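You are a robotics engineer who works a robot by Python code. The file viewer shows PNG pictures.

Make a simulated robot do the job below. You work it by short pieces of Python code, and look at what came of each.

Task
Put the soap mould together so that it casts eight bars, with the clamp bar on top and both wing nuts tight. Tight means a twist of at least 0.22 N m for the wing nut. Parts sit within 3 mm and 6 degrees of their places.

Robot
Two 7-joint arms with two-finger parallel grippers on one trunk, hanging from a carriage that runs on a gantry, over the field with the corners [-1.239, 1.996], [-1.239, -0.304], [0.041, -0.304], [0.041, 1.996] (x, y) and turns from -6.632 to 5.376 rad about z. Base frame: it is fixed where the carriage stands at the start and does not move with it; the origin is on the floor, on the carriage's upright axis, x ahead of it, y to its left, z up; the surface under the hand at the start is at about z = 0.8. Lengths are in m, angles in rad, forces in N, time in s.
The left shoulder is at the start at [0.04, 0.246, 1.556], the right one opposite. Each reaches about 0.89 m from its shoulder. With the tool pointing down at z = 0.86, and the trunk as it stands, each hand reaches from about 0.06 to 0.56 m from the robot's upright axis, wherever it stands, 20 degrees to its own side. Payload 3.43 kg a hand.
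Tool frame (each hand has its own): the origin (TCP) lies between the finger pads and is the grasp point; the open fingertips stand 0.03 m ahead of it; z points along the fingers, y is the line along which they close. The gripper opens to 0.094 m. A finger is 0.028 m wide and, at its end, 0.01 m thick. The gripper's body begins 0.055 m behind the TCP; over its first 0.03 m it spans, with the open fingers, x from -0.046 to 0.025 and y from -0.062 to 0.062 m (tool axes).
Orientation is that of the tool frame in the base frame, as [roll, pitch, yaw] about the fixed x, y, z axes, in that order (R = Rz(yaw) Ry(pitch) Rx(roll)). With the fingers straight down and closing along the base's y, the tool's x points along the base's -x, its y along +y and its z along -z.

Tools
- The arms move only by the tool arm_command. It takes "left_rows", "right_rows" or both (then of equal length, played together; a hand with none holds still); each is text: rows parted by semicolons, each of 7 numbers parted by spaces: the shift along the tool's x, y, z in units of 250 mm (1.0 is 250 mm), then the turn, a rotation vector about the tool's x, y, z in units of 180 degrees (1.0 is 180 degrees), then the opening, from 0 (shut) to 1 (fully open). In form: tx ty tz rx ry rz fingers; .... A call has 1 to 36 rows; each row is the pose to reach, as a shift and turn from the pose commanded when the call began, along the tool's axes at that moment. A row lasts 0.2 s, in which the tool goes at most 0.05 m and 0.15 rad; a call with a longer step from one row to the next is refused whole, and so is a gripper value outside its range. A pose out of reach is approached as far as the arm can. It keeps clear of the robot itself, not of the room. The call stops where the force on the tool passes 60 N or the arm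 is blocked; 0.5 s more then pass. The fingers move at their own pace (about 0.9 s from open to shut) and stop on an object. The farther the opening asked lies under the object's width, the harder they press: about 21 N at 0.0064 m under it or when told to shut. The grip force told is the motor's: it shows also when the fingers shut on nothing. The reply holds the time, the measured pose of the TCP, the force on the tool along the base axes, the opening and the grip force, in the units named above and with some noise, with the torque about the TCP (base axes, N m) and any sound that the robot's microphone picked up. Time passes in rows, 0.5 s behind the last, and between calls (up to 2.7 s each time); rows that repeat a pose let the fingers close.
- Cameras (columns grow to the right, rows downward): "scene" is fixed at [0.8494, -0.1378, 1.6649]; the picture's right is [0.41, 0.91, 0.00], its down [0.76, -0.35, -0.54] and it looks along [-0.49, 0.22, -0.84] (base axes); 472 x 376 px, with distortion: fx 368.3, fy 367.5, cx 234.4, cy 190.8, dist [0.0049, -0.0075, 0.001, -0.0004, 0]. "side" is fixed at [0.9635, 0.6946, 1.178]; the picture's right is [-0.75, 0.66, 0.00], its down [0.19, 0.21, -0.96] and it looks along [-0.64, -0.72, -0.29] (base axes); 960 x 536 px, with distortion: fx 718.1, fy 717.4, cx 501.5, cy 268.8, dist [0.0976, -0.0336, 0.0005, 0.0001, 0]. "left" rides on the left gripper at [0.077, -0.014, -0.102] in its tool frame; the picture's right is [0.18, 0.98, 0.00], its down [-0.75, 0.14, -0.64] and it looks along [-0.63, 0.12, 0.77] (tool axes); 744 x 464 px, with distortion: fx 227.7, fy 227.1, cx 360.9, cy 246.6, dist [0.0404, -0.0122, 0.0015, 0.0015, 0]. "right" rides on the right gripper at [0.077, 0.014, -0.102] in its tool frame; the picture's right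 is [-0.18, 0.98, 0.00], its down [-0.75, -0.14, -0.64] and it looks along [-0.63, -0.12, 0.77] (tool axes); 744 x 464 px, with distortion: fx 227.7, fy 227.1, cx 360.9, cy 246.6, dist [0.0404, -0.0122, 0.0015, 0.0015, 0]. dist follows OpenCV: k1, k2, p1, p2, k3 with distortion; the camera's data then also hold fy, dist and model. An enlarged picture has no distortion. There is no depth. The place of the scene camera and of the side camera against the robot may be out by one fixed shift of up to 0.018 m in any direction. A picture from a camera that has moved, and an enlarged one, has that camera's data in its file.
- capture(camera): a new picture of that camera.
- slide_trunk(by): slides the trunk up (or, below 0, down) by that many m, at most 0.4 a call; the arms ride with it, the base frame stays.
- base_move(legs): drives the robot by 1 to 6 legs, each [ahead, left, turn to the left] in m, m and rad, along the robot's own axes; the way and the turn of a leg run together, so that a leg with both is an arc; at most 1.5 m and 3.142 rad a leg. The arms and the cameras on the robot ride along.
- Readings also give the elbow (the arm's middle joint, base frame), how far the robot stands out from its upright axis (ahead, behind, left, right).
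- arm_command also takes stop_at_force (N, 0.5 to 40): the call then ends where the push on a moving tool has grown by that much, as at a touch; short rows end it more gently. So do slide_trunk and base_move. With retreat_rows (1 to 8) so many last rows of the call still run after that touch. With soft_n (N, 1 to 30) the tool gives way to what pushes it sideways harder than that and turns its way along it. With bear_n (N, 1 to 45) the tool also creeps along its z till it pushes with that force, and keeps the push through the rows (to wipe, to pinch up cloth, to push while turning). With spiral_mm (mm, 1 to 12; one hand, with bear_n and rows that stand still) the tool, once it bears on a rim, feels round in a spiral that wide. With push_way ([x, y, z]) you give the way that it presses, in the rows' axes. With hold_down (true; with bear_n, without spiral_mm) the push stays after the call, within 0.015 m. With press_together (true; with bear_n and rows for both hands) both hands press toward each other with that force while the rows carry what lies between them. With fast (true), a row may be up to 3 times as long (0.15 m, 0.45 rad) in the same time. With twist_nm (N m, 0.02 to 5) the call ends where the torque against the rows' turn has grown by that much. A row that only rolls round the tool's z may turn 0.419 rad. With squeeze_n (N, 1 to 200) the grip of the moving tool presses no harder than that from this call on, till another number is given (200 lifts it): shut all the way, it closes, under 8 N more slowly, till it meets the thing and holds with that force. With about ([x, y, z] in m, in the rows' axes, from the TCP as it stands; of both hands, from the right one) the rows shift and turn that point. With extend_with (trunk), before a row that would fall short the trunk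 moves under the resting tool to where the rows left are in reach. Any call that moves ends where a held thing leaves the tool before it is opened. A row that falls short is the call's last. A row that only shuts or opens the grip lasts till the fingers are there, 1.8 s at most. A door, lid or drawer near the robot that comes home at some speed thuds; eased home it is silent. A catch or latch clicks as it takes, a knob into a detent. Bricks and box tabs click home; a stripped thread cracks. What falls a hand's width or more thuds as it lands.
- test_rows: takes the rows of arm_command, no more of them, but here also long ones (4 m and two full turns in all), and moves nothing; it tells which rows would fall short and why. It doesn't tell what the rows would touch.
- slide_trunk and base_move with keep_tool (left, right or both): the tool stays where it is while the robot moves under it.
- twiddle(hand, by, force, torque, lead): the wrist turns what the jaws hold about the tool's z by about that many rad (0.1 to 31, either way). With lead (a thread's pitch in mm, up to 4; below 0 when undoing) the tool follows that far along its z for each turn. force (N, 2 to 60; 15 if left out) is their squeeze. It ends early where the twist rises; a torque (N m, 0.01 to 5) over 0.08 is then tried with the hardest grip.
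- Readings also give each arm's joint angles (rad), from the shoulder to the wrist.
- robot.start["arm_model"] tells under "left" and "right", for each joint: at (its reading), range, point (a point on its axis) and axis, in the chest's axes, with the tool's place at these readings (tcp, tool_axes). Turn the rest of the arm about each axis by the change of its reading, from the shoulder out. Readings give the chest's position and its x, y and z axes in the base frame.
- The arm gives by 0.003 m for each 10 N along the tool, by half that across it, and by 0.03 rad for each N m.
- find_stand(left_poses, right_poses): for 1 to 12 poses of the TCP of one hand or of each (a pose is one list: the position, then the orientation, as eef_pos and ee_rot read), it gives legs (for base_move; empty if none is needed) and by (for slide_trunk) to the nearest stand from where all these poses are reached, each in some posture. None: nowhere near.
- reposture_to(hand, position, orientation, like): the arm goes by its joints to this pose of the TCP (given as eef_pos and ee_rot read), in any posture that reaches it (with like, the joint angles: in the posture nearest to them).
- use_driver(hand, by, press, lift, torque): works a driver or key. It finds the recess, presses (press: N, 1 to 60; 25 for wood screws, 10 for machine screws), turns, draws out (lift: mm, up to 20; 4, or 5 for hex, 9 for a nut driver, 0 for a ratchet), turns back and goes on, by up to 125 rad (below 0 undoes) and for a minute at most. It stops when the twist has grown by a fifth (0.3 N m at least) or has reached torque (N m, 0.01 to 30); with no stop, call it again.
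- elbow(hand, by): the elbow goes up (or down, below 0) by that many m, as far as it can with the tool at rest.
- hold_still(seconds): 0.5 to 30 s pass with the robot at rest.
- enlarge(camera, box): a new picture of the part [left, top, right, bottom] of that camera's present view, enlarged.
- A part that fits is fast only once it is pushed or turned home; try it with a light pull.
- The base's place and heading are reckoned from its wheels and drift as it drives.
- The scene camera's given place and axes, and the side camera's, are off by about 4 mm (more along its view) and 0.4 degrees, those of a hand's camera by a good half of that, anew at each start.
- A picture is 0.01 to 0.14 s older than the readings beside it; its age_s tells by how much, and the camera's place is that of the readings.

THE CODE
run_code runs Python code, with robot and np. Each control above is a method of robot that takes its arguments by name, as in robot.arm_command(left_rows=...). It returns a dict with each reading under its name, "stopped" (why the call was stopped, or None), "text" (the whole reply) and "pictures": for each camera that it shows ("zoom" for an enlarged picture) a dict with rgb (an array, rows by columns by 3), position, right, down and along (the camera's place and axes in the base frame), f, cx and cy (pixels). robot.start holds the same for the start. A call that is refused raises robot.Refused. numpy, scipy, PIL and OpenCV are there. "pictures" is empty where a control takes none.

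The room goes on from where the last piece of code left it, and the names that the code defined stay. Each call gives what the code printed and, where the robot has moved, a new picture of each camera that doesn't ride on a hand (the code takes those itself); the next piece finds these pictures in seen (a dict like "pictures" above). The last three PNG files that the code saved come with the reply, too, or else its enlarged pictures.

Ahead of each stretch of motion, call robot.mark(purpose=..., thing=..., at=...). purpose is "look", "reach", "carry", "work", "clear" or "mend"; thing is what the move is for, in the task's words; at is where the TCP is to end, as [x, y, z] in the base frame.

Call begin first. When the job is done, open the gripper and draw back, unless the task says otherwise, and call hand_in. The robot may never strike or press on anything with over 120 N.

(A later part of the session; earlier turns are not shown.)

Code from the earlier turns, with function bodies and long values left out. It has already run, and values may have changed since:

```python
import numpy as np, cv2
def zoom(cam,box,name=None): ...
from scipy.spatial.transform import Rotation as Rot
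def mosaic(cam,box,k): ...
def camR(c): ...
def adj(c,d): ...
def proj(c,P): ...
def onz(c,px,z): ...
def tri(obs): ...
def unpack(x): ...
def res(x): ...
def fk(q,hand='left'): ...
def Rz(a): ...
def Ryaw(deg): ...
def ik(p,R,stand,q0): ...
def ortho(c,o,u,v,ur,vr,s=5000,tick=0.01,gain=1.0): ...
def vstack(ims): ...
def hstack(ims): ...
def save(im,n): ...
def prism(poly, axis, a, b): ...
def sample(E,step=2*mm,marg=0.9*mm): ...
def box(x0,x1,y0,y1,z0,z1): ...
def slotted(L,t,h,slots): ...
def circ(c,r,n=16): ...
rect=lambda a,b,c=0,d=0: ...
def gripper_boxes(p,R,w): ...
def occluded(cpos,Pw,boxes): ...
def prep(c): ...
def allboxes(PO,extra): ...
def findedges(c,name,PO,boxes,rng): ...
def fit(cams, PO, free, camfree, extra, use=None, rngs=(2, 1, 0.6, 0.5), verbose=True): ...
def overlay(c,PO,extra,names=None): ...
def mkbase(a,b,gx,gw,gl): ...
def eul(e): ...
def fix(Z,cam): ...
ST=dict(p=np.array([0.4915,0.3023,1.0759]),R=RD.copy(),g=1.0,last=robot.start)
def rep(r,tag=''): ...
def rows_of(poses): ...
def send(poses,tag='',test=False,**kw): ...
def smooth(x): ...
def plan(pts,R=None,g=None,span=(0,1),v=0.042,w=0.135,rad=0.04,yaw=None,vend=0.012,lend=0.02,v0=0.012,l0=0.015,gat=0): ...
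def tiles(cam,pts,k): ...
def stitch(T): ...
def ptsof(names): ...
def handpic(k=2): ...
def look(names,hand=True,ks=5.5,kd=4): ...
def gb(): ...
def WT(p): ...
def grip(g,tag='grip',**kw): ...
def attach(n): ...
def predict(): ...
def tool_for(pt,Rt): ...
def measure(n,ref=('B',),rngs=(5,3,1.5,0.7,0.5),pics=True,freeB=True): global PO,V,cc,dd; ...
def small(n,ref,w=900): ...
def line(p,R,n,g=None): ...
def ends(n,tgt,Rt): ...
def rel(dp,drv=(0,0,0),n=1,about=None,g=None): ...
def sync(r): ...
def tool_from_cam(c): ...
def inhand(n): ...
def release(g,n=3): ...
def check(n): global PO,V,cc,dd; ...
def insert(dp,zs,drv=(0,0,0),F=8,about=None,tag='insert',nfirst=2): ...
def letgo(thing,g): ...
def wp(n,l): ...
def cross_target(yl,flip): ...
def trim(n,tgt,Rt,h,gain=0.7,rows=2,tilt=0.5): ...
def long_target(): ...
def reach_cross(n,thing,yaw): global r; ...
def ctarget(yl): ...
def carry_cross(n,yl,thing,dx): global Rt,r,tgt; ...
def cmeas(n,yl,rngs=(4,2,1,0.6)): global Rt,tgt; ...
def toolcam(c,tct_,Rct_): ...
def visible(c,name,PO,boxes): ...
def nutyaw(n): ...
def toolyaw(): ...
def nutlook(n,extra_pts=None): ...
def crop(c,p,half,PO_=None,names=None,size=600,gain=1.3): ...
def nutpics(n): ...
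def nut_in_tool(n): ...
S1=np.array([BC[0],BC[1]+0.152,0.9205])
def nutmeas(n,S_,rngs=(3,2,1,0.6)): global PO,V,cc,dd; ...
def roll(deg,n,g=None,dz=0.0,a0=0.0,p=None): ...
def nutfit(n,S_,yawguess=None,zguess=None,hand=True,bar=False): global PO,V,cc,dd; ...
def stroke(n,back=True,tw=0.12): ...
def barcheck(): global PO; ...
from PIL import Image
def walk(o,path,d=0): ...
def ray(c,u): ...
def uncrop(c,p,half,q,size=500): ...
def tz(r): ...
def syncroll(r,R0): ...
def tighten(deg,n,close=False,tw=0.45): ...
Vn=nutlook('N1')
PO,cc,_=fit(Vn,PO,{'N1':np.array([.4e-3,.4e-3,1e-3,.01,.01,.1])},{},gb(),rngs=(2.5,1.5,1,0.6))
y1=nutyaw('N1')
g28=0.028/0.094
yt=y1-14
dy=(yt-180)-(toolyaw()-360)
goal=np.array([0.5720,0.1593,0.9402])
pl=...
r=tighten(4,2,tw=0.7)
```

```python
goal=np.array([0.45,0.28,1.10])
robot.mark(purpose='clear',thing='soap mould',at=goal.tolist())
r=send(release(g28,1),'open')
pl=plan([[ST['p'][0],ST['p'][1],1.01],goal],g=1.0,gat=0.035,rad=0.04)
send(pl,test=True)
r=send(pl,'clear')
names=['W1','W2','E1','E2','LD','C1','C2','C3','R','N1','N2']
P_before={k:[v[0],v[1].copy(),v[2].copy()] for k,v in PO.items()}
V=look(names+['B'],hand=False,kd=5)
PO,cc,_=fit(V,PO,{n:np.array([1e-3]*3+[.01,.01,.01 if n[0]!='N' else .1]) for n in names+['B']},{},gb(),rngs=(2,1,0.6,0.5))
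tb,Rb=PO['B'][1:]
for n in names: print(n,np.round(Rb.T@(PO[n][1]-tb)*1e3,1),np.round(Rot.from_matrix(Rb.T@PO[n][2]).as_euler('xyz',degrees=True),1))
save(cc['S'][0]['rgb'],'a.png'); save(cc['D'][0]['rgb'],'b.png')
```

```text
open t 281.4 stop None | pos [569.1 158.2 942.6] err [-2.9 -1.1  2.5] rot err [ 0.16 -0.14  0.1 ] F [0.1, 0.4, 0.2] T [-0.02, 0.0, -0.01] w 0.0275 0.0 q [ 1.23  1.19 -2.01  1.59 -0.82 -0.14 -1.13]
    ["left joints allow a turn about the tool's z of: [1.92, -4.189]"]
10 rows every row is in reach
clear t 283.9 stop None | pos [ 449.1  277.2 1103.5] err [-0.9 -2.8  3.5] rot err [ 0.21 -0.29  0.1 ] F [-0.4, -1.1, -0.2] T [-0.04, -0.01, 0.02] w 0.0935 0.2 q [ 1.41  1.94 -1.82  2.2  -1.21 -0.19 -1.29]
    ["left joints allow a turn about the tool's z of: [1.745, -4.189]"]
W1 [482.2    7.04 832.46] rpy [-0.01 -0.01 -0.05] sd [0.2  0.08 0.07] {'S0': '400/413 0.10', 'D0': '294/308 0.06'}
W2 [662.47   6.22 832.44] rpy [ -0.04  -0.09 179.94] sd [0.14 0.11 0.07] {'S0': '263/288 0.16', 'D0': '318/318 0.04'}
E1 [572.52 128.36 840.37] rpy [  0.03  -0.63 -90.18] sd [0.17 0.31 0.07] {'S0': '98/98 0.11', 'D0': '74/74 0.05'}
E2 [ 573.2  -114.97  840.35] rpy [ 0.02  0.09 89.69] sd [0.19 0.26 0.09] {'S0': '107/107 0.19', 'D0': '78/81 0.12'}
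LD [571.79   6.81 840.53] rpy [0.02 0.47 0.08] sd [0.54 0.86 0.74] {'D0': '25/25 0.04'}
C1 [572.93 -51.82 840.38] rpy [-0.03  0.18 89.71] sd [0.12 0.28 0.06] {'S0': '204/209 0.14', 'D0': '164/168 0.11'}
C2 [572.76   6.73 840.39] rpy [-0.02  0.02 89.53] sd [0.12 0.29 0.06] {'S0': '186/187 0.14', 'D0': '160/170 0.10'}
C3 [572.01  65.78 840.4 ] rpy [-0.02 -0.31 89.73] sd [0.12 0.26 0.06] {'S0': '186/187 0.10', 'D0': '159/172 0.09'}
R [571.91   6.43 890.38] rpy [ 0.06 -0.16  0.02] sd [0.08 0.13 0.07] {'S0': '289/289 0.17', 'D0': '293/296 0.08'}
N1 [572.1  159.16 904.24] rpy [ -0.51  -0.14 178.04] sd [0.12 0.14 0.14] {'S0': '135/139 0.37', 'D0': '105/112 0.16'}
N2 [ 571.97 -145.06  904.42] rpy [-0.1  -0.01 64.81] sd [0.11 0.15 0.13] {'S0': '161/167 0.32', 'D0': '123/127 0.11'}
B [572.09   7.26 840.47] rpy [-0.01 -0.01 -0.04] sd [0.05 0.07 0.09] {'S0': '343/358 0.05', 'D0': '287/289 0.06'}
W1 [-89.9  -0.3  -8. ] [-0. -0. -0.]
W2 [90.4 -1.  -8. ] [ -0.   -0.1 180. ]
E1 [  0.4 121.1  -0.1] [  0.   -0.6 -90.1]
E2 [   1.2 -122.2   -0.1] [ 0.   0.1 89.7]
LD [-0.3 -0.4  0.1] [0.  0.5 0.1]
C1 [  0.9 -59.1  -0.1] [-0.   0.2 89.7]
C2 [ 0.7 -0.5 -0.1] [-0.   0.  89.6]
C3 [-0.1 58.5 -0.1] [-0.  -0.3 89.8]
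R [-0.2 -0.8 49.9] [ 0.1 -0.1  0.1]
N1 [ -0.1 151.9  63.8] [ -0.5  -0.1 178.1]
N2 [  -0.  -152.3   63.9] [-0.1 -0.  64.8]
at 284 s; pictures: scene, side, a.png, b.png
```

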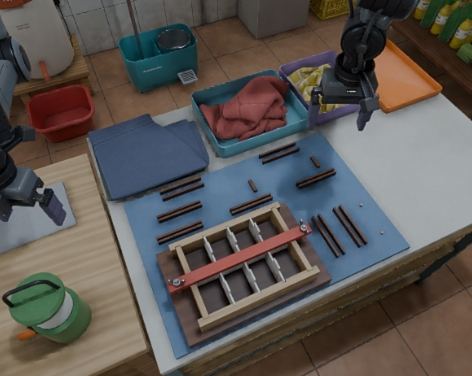

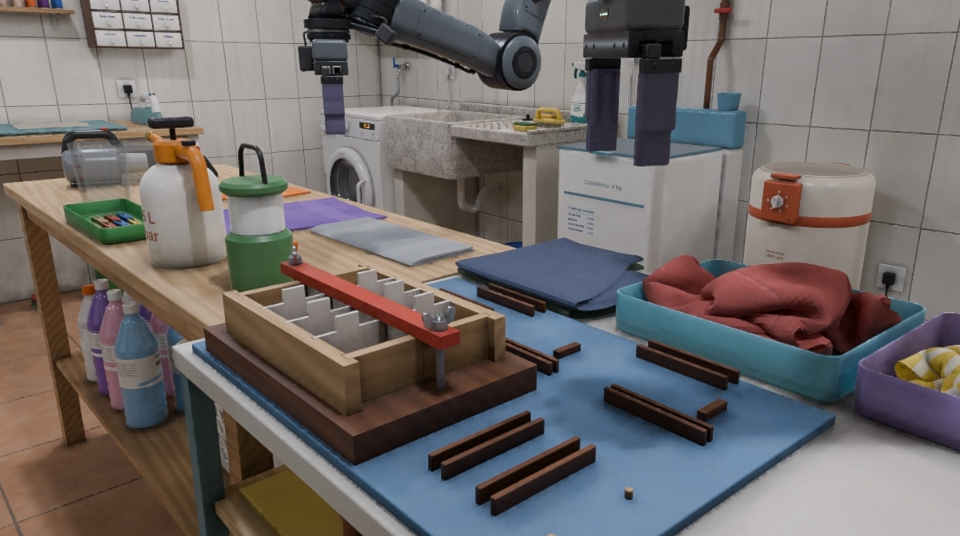

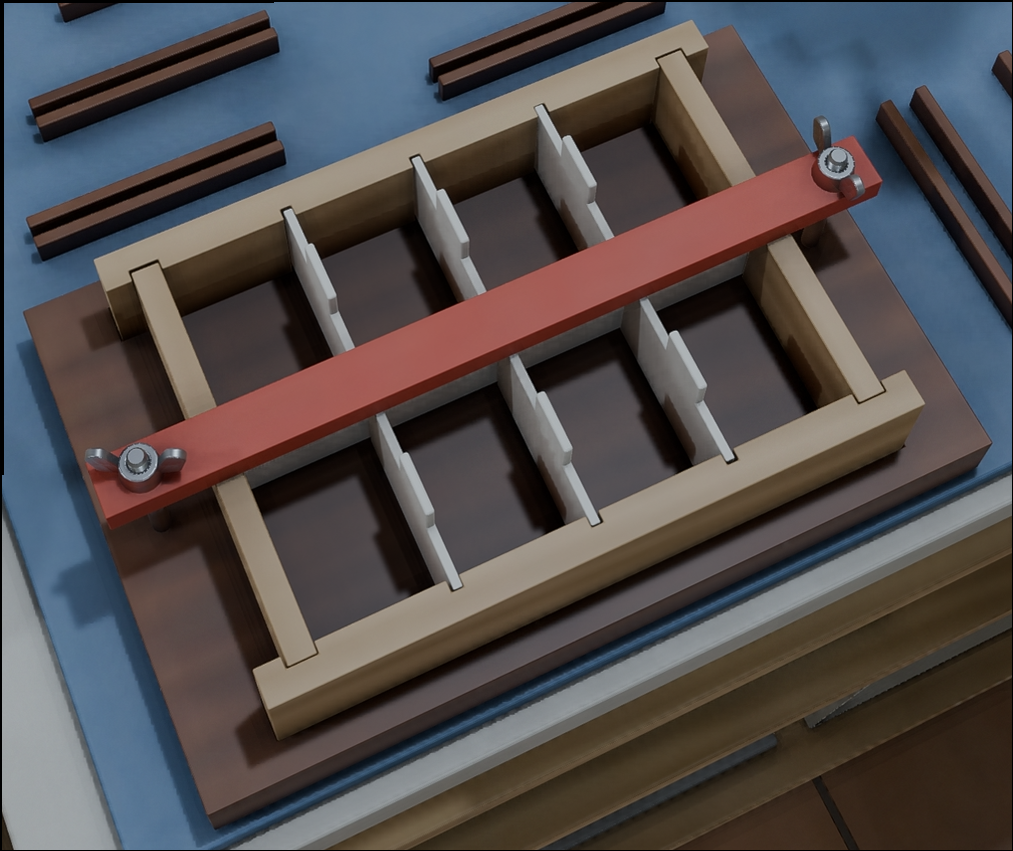

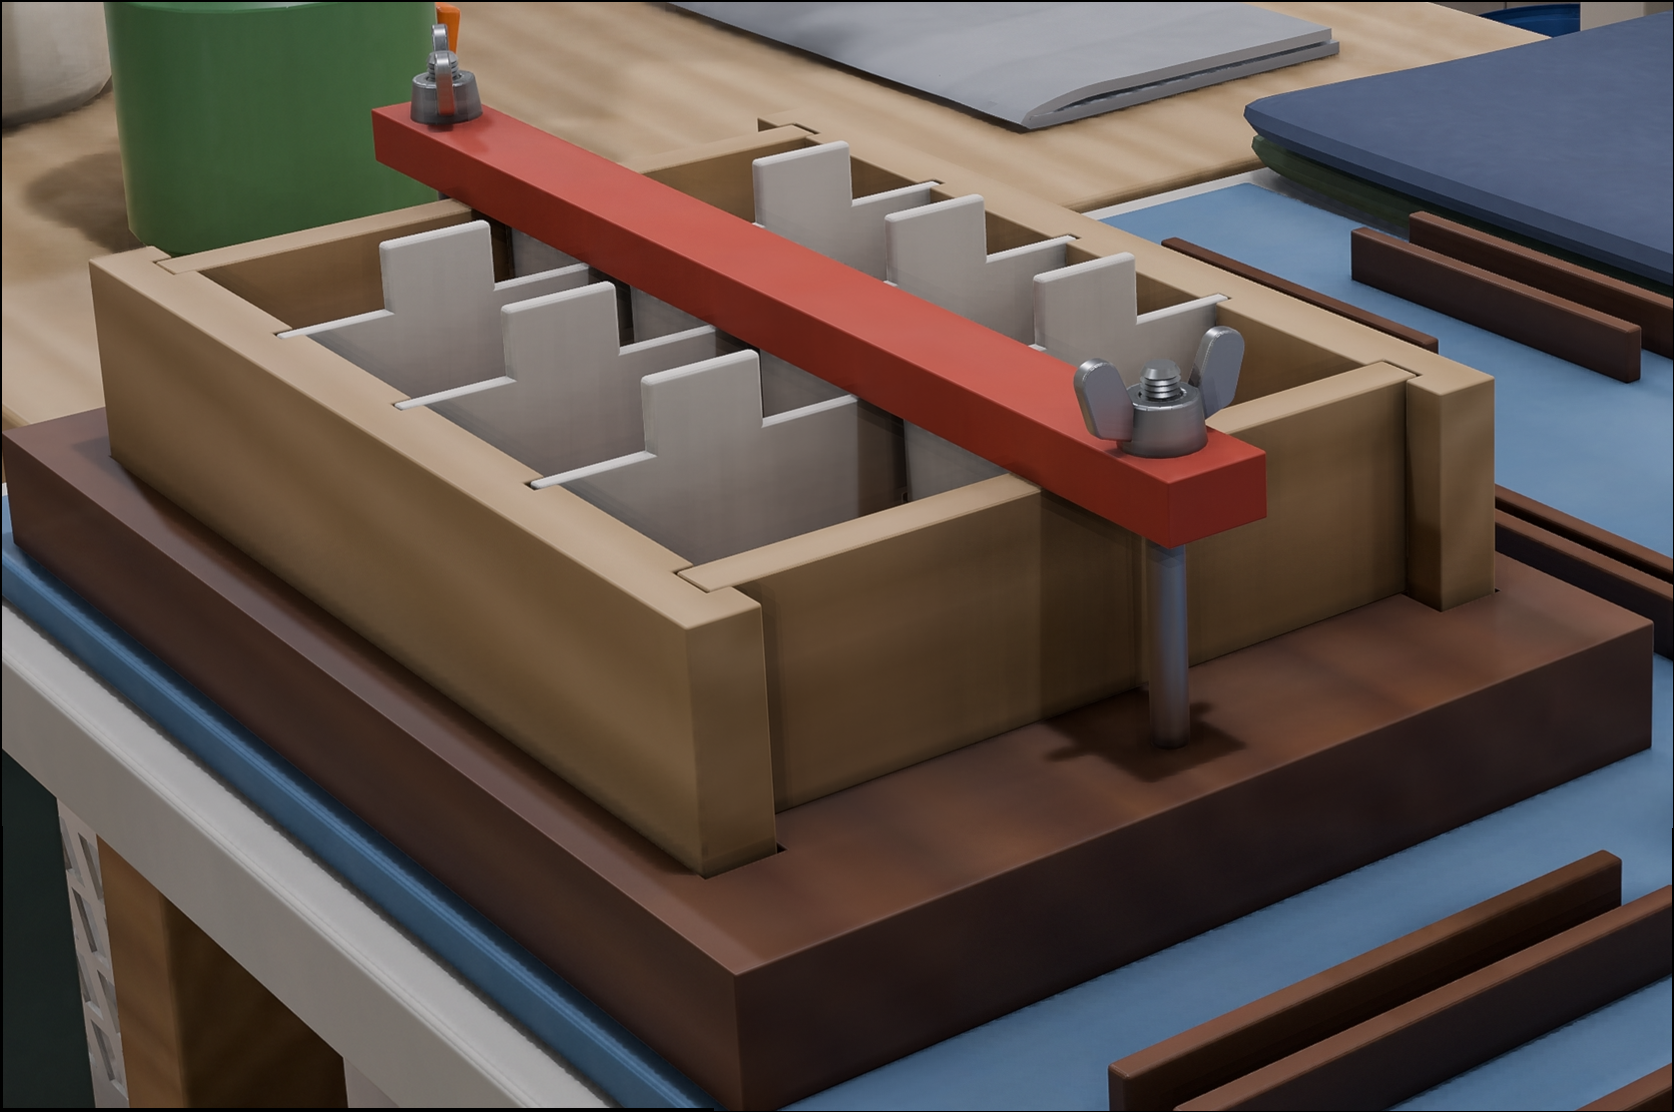

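```python
a=np.hstack([robot.start['pictures']['scene']['rgb'],seen['scene']['rgb']]); Image.fromarray(a).resize((1888,752),Image.BICUBIC).save('a.png')
save(np.hstack([robot.start['pictures']['side']['rgb'],seen['side']['rgb']]),'b.png')
```

```text
at 284 s; pictures: a.png, b.png
```

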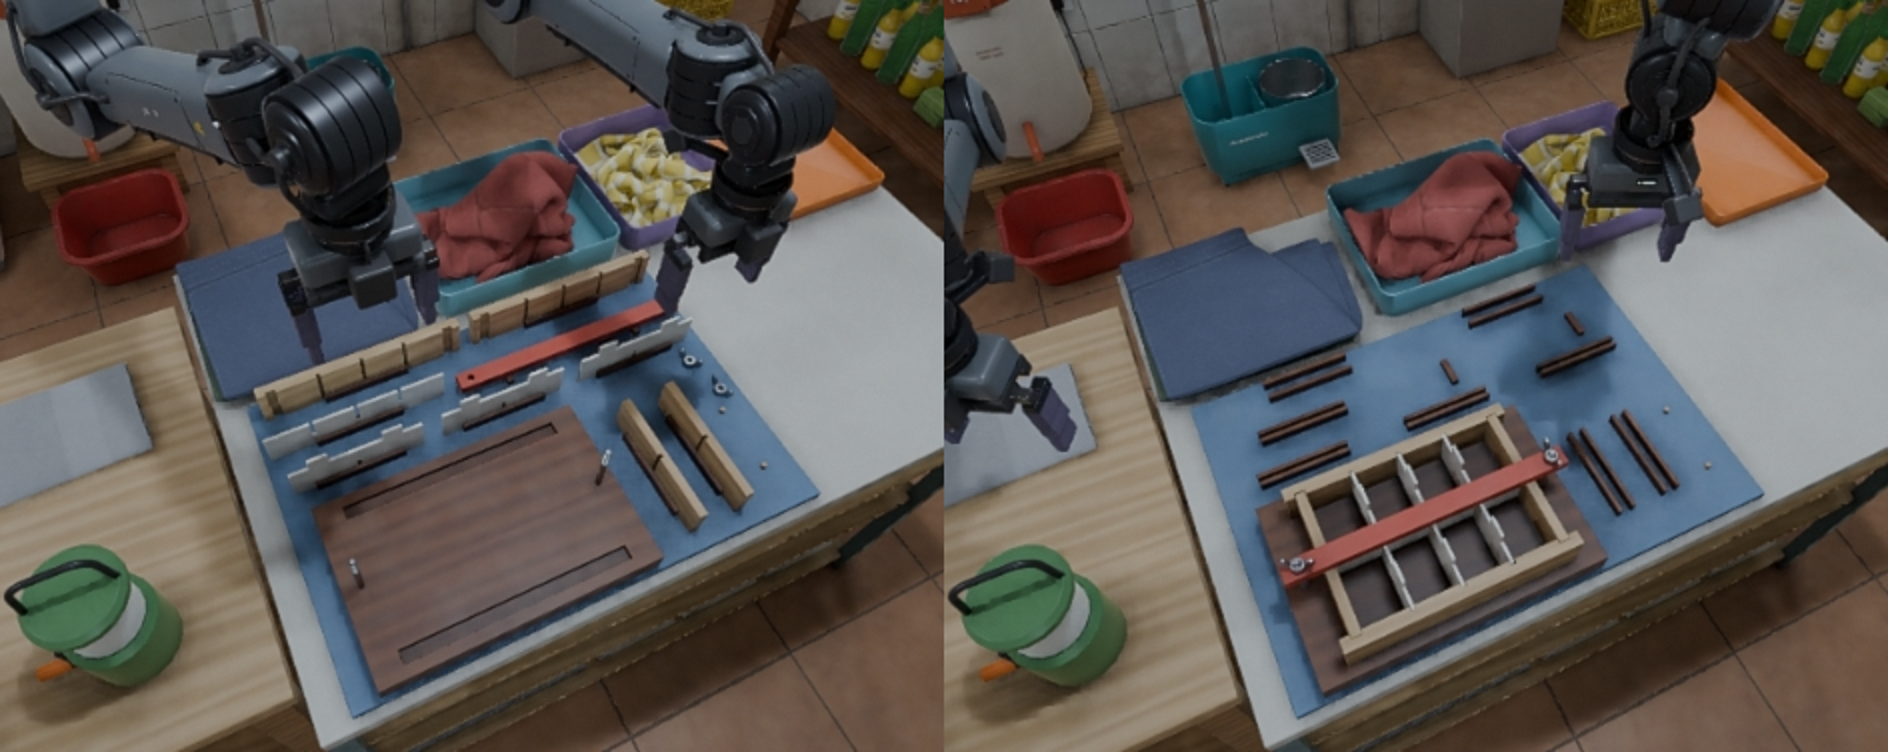

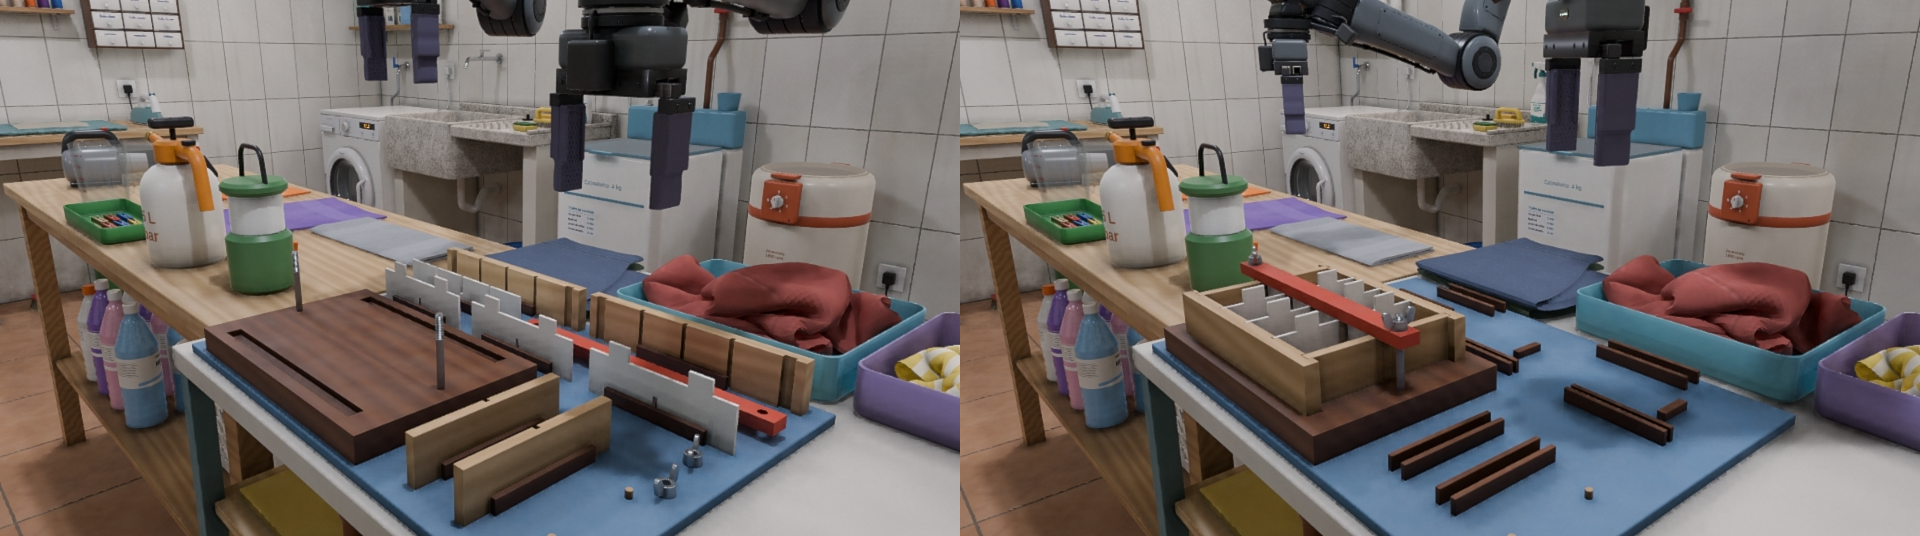

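Request:
hand_in()

```text
Handed in.
```

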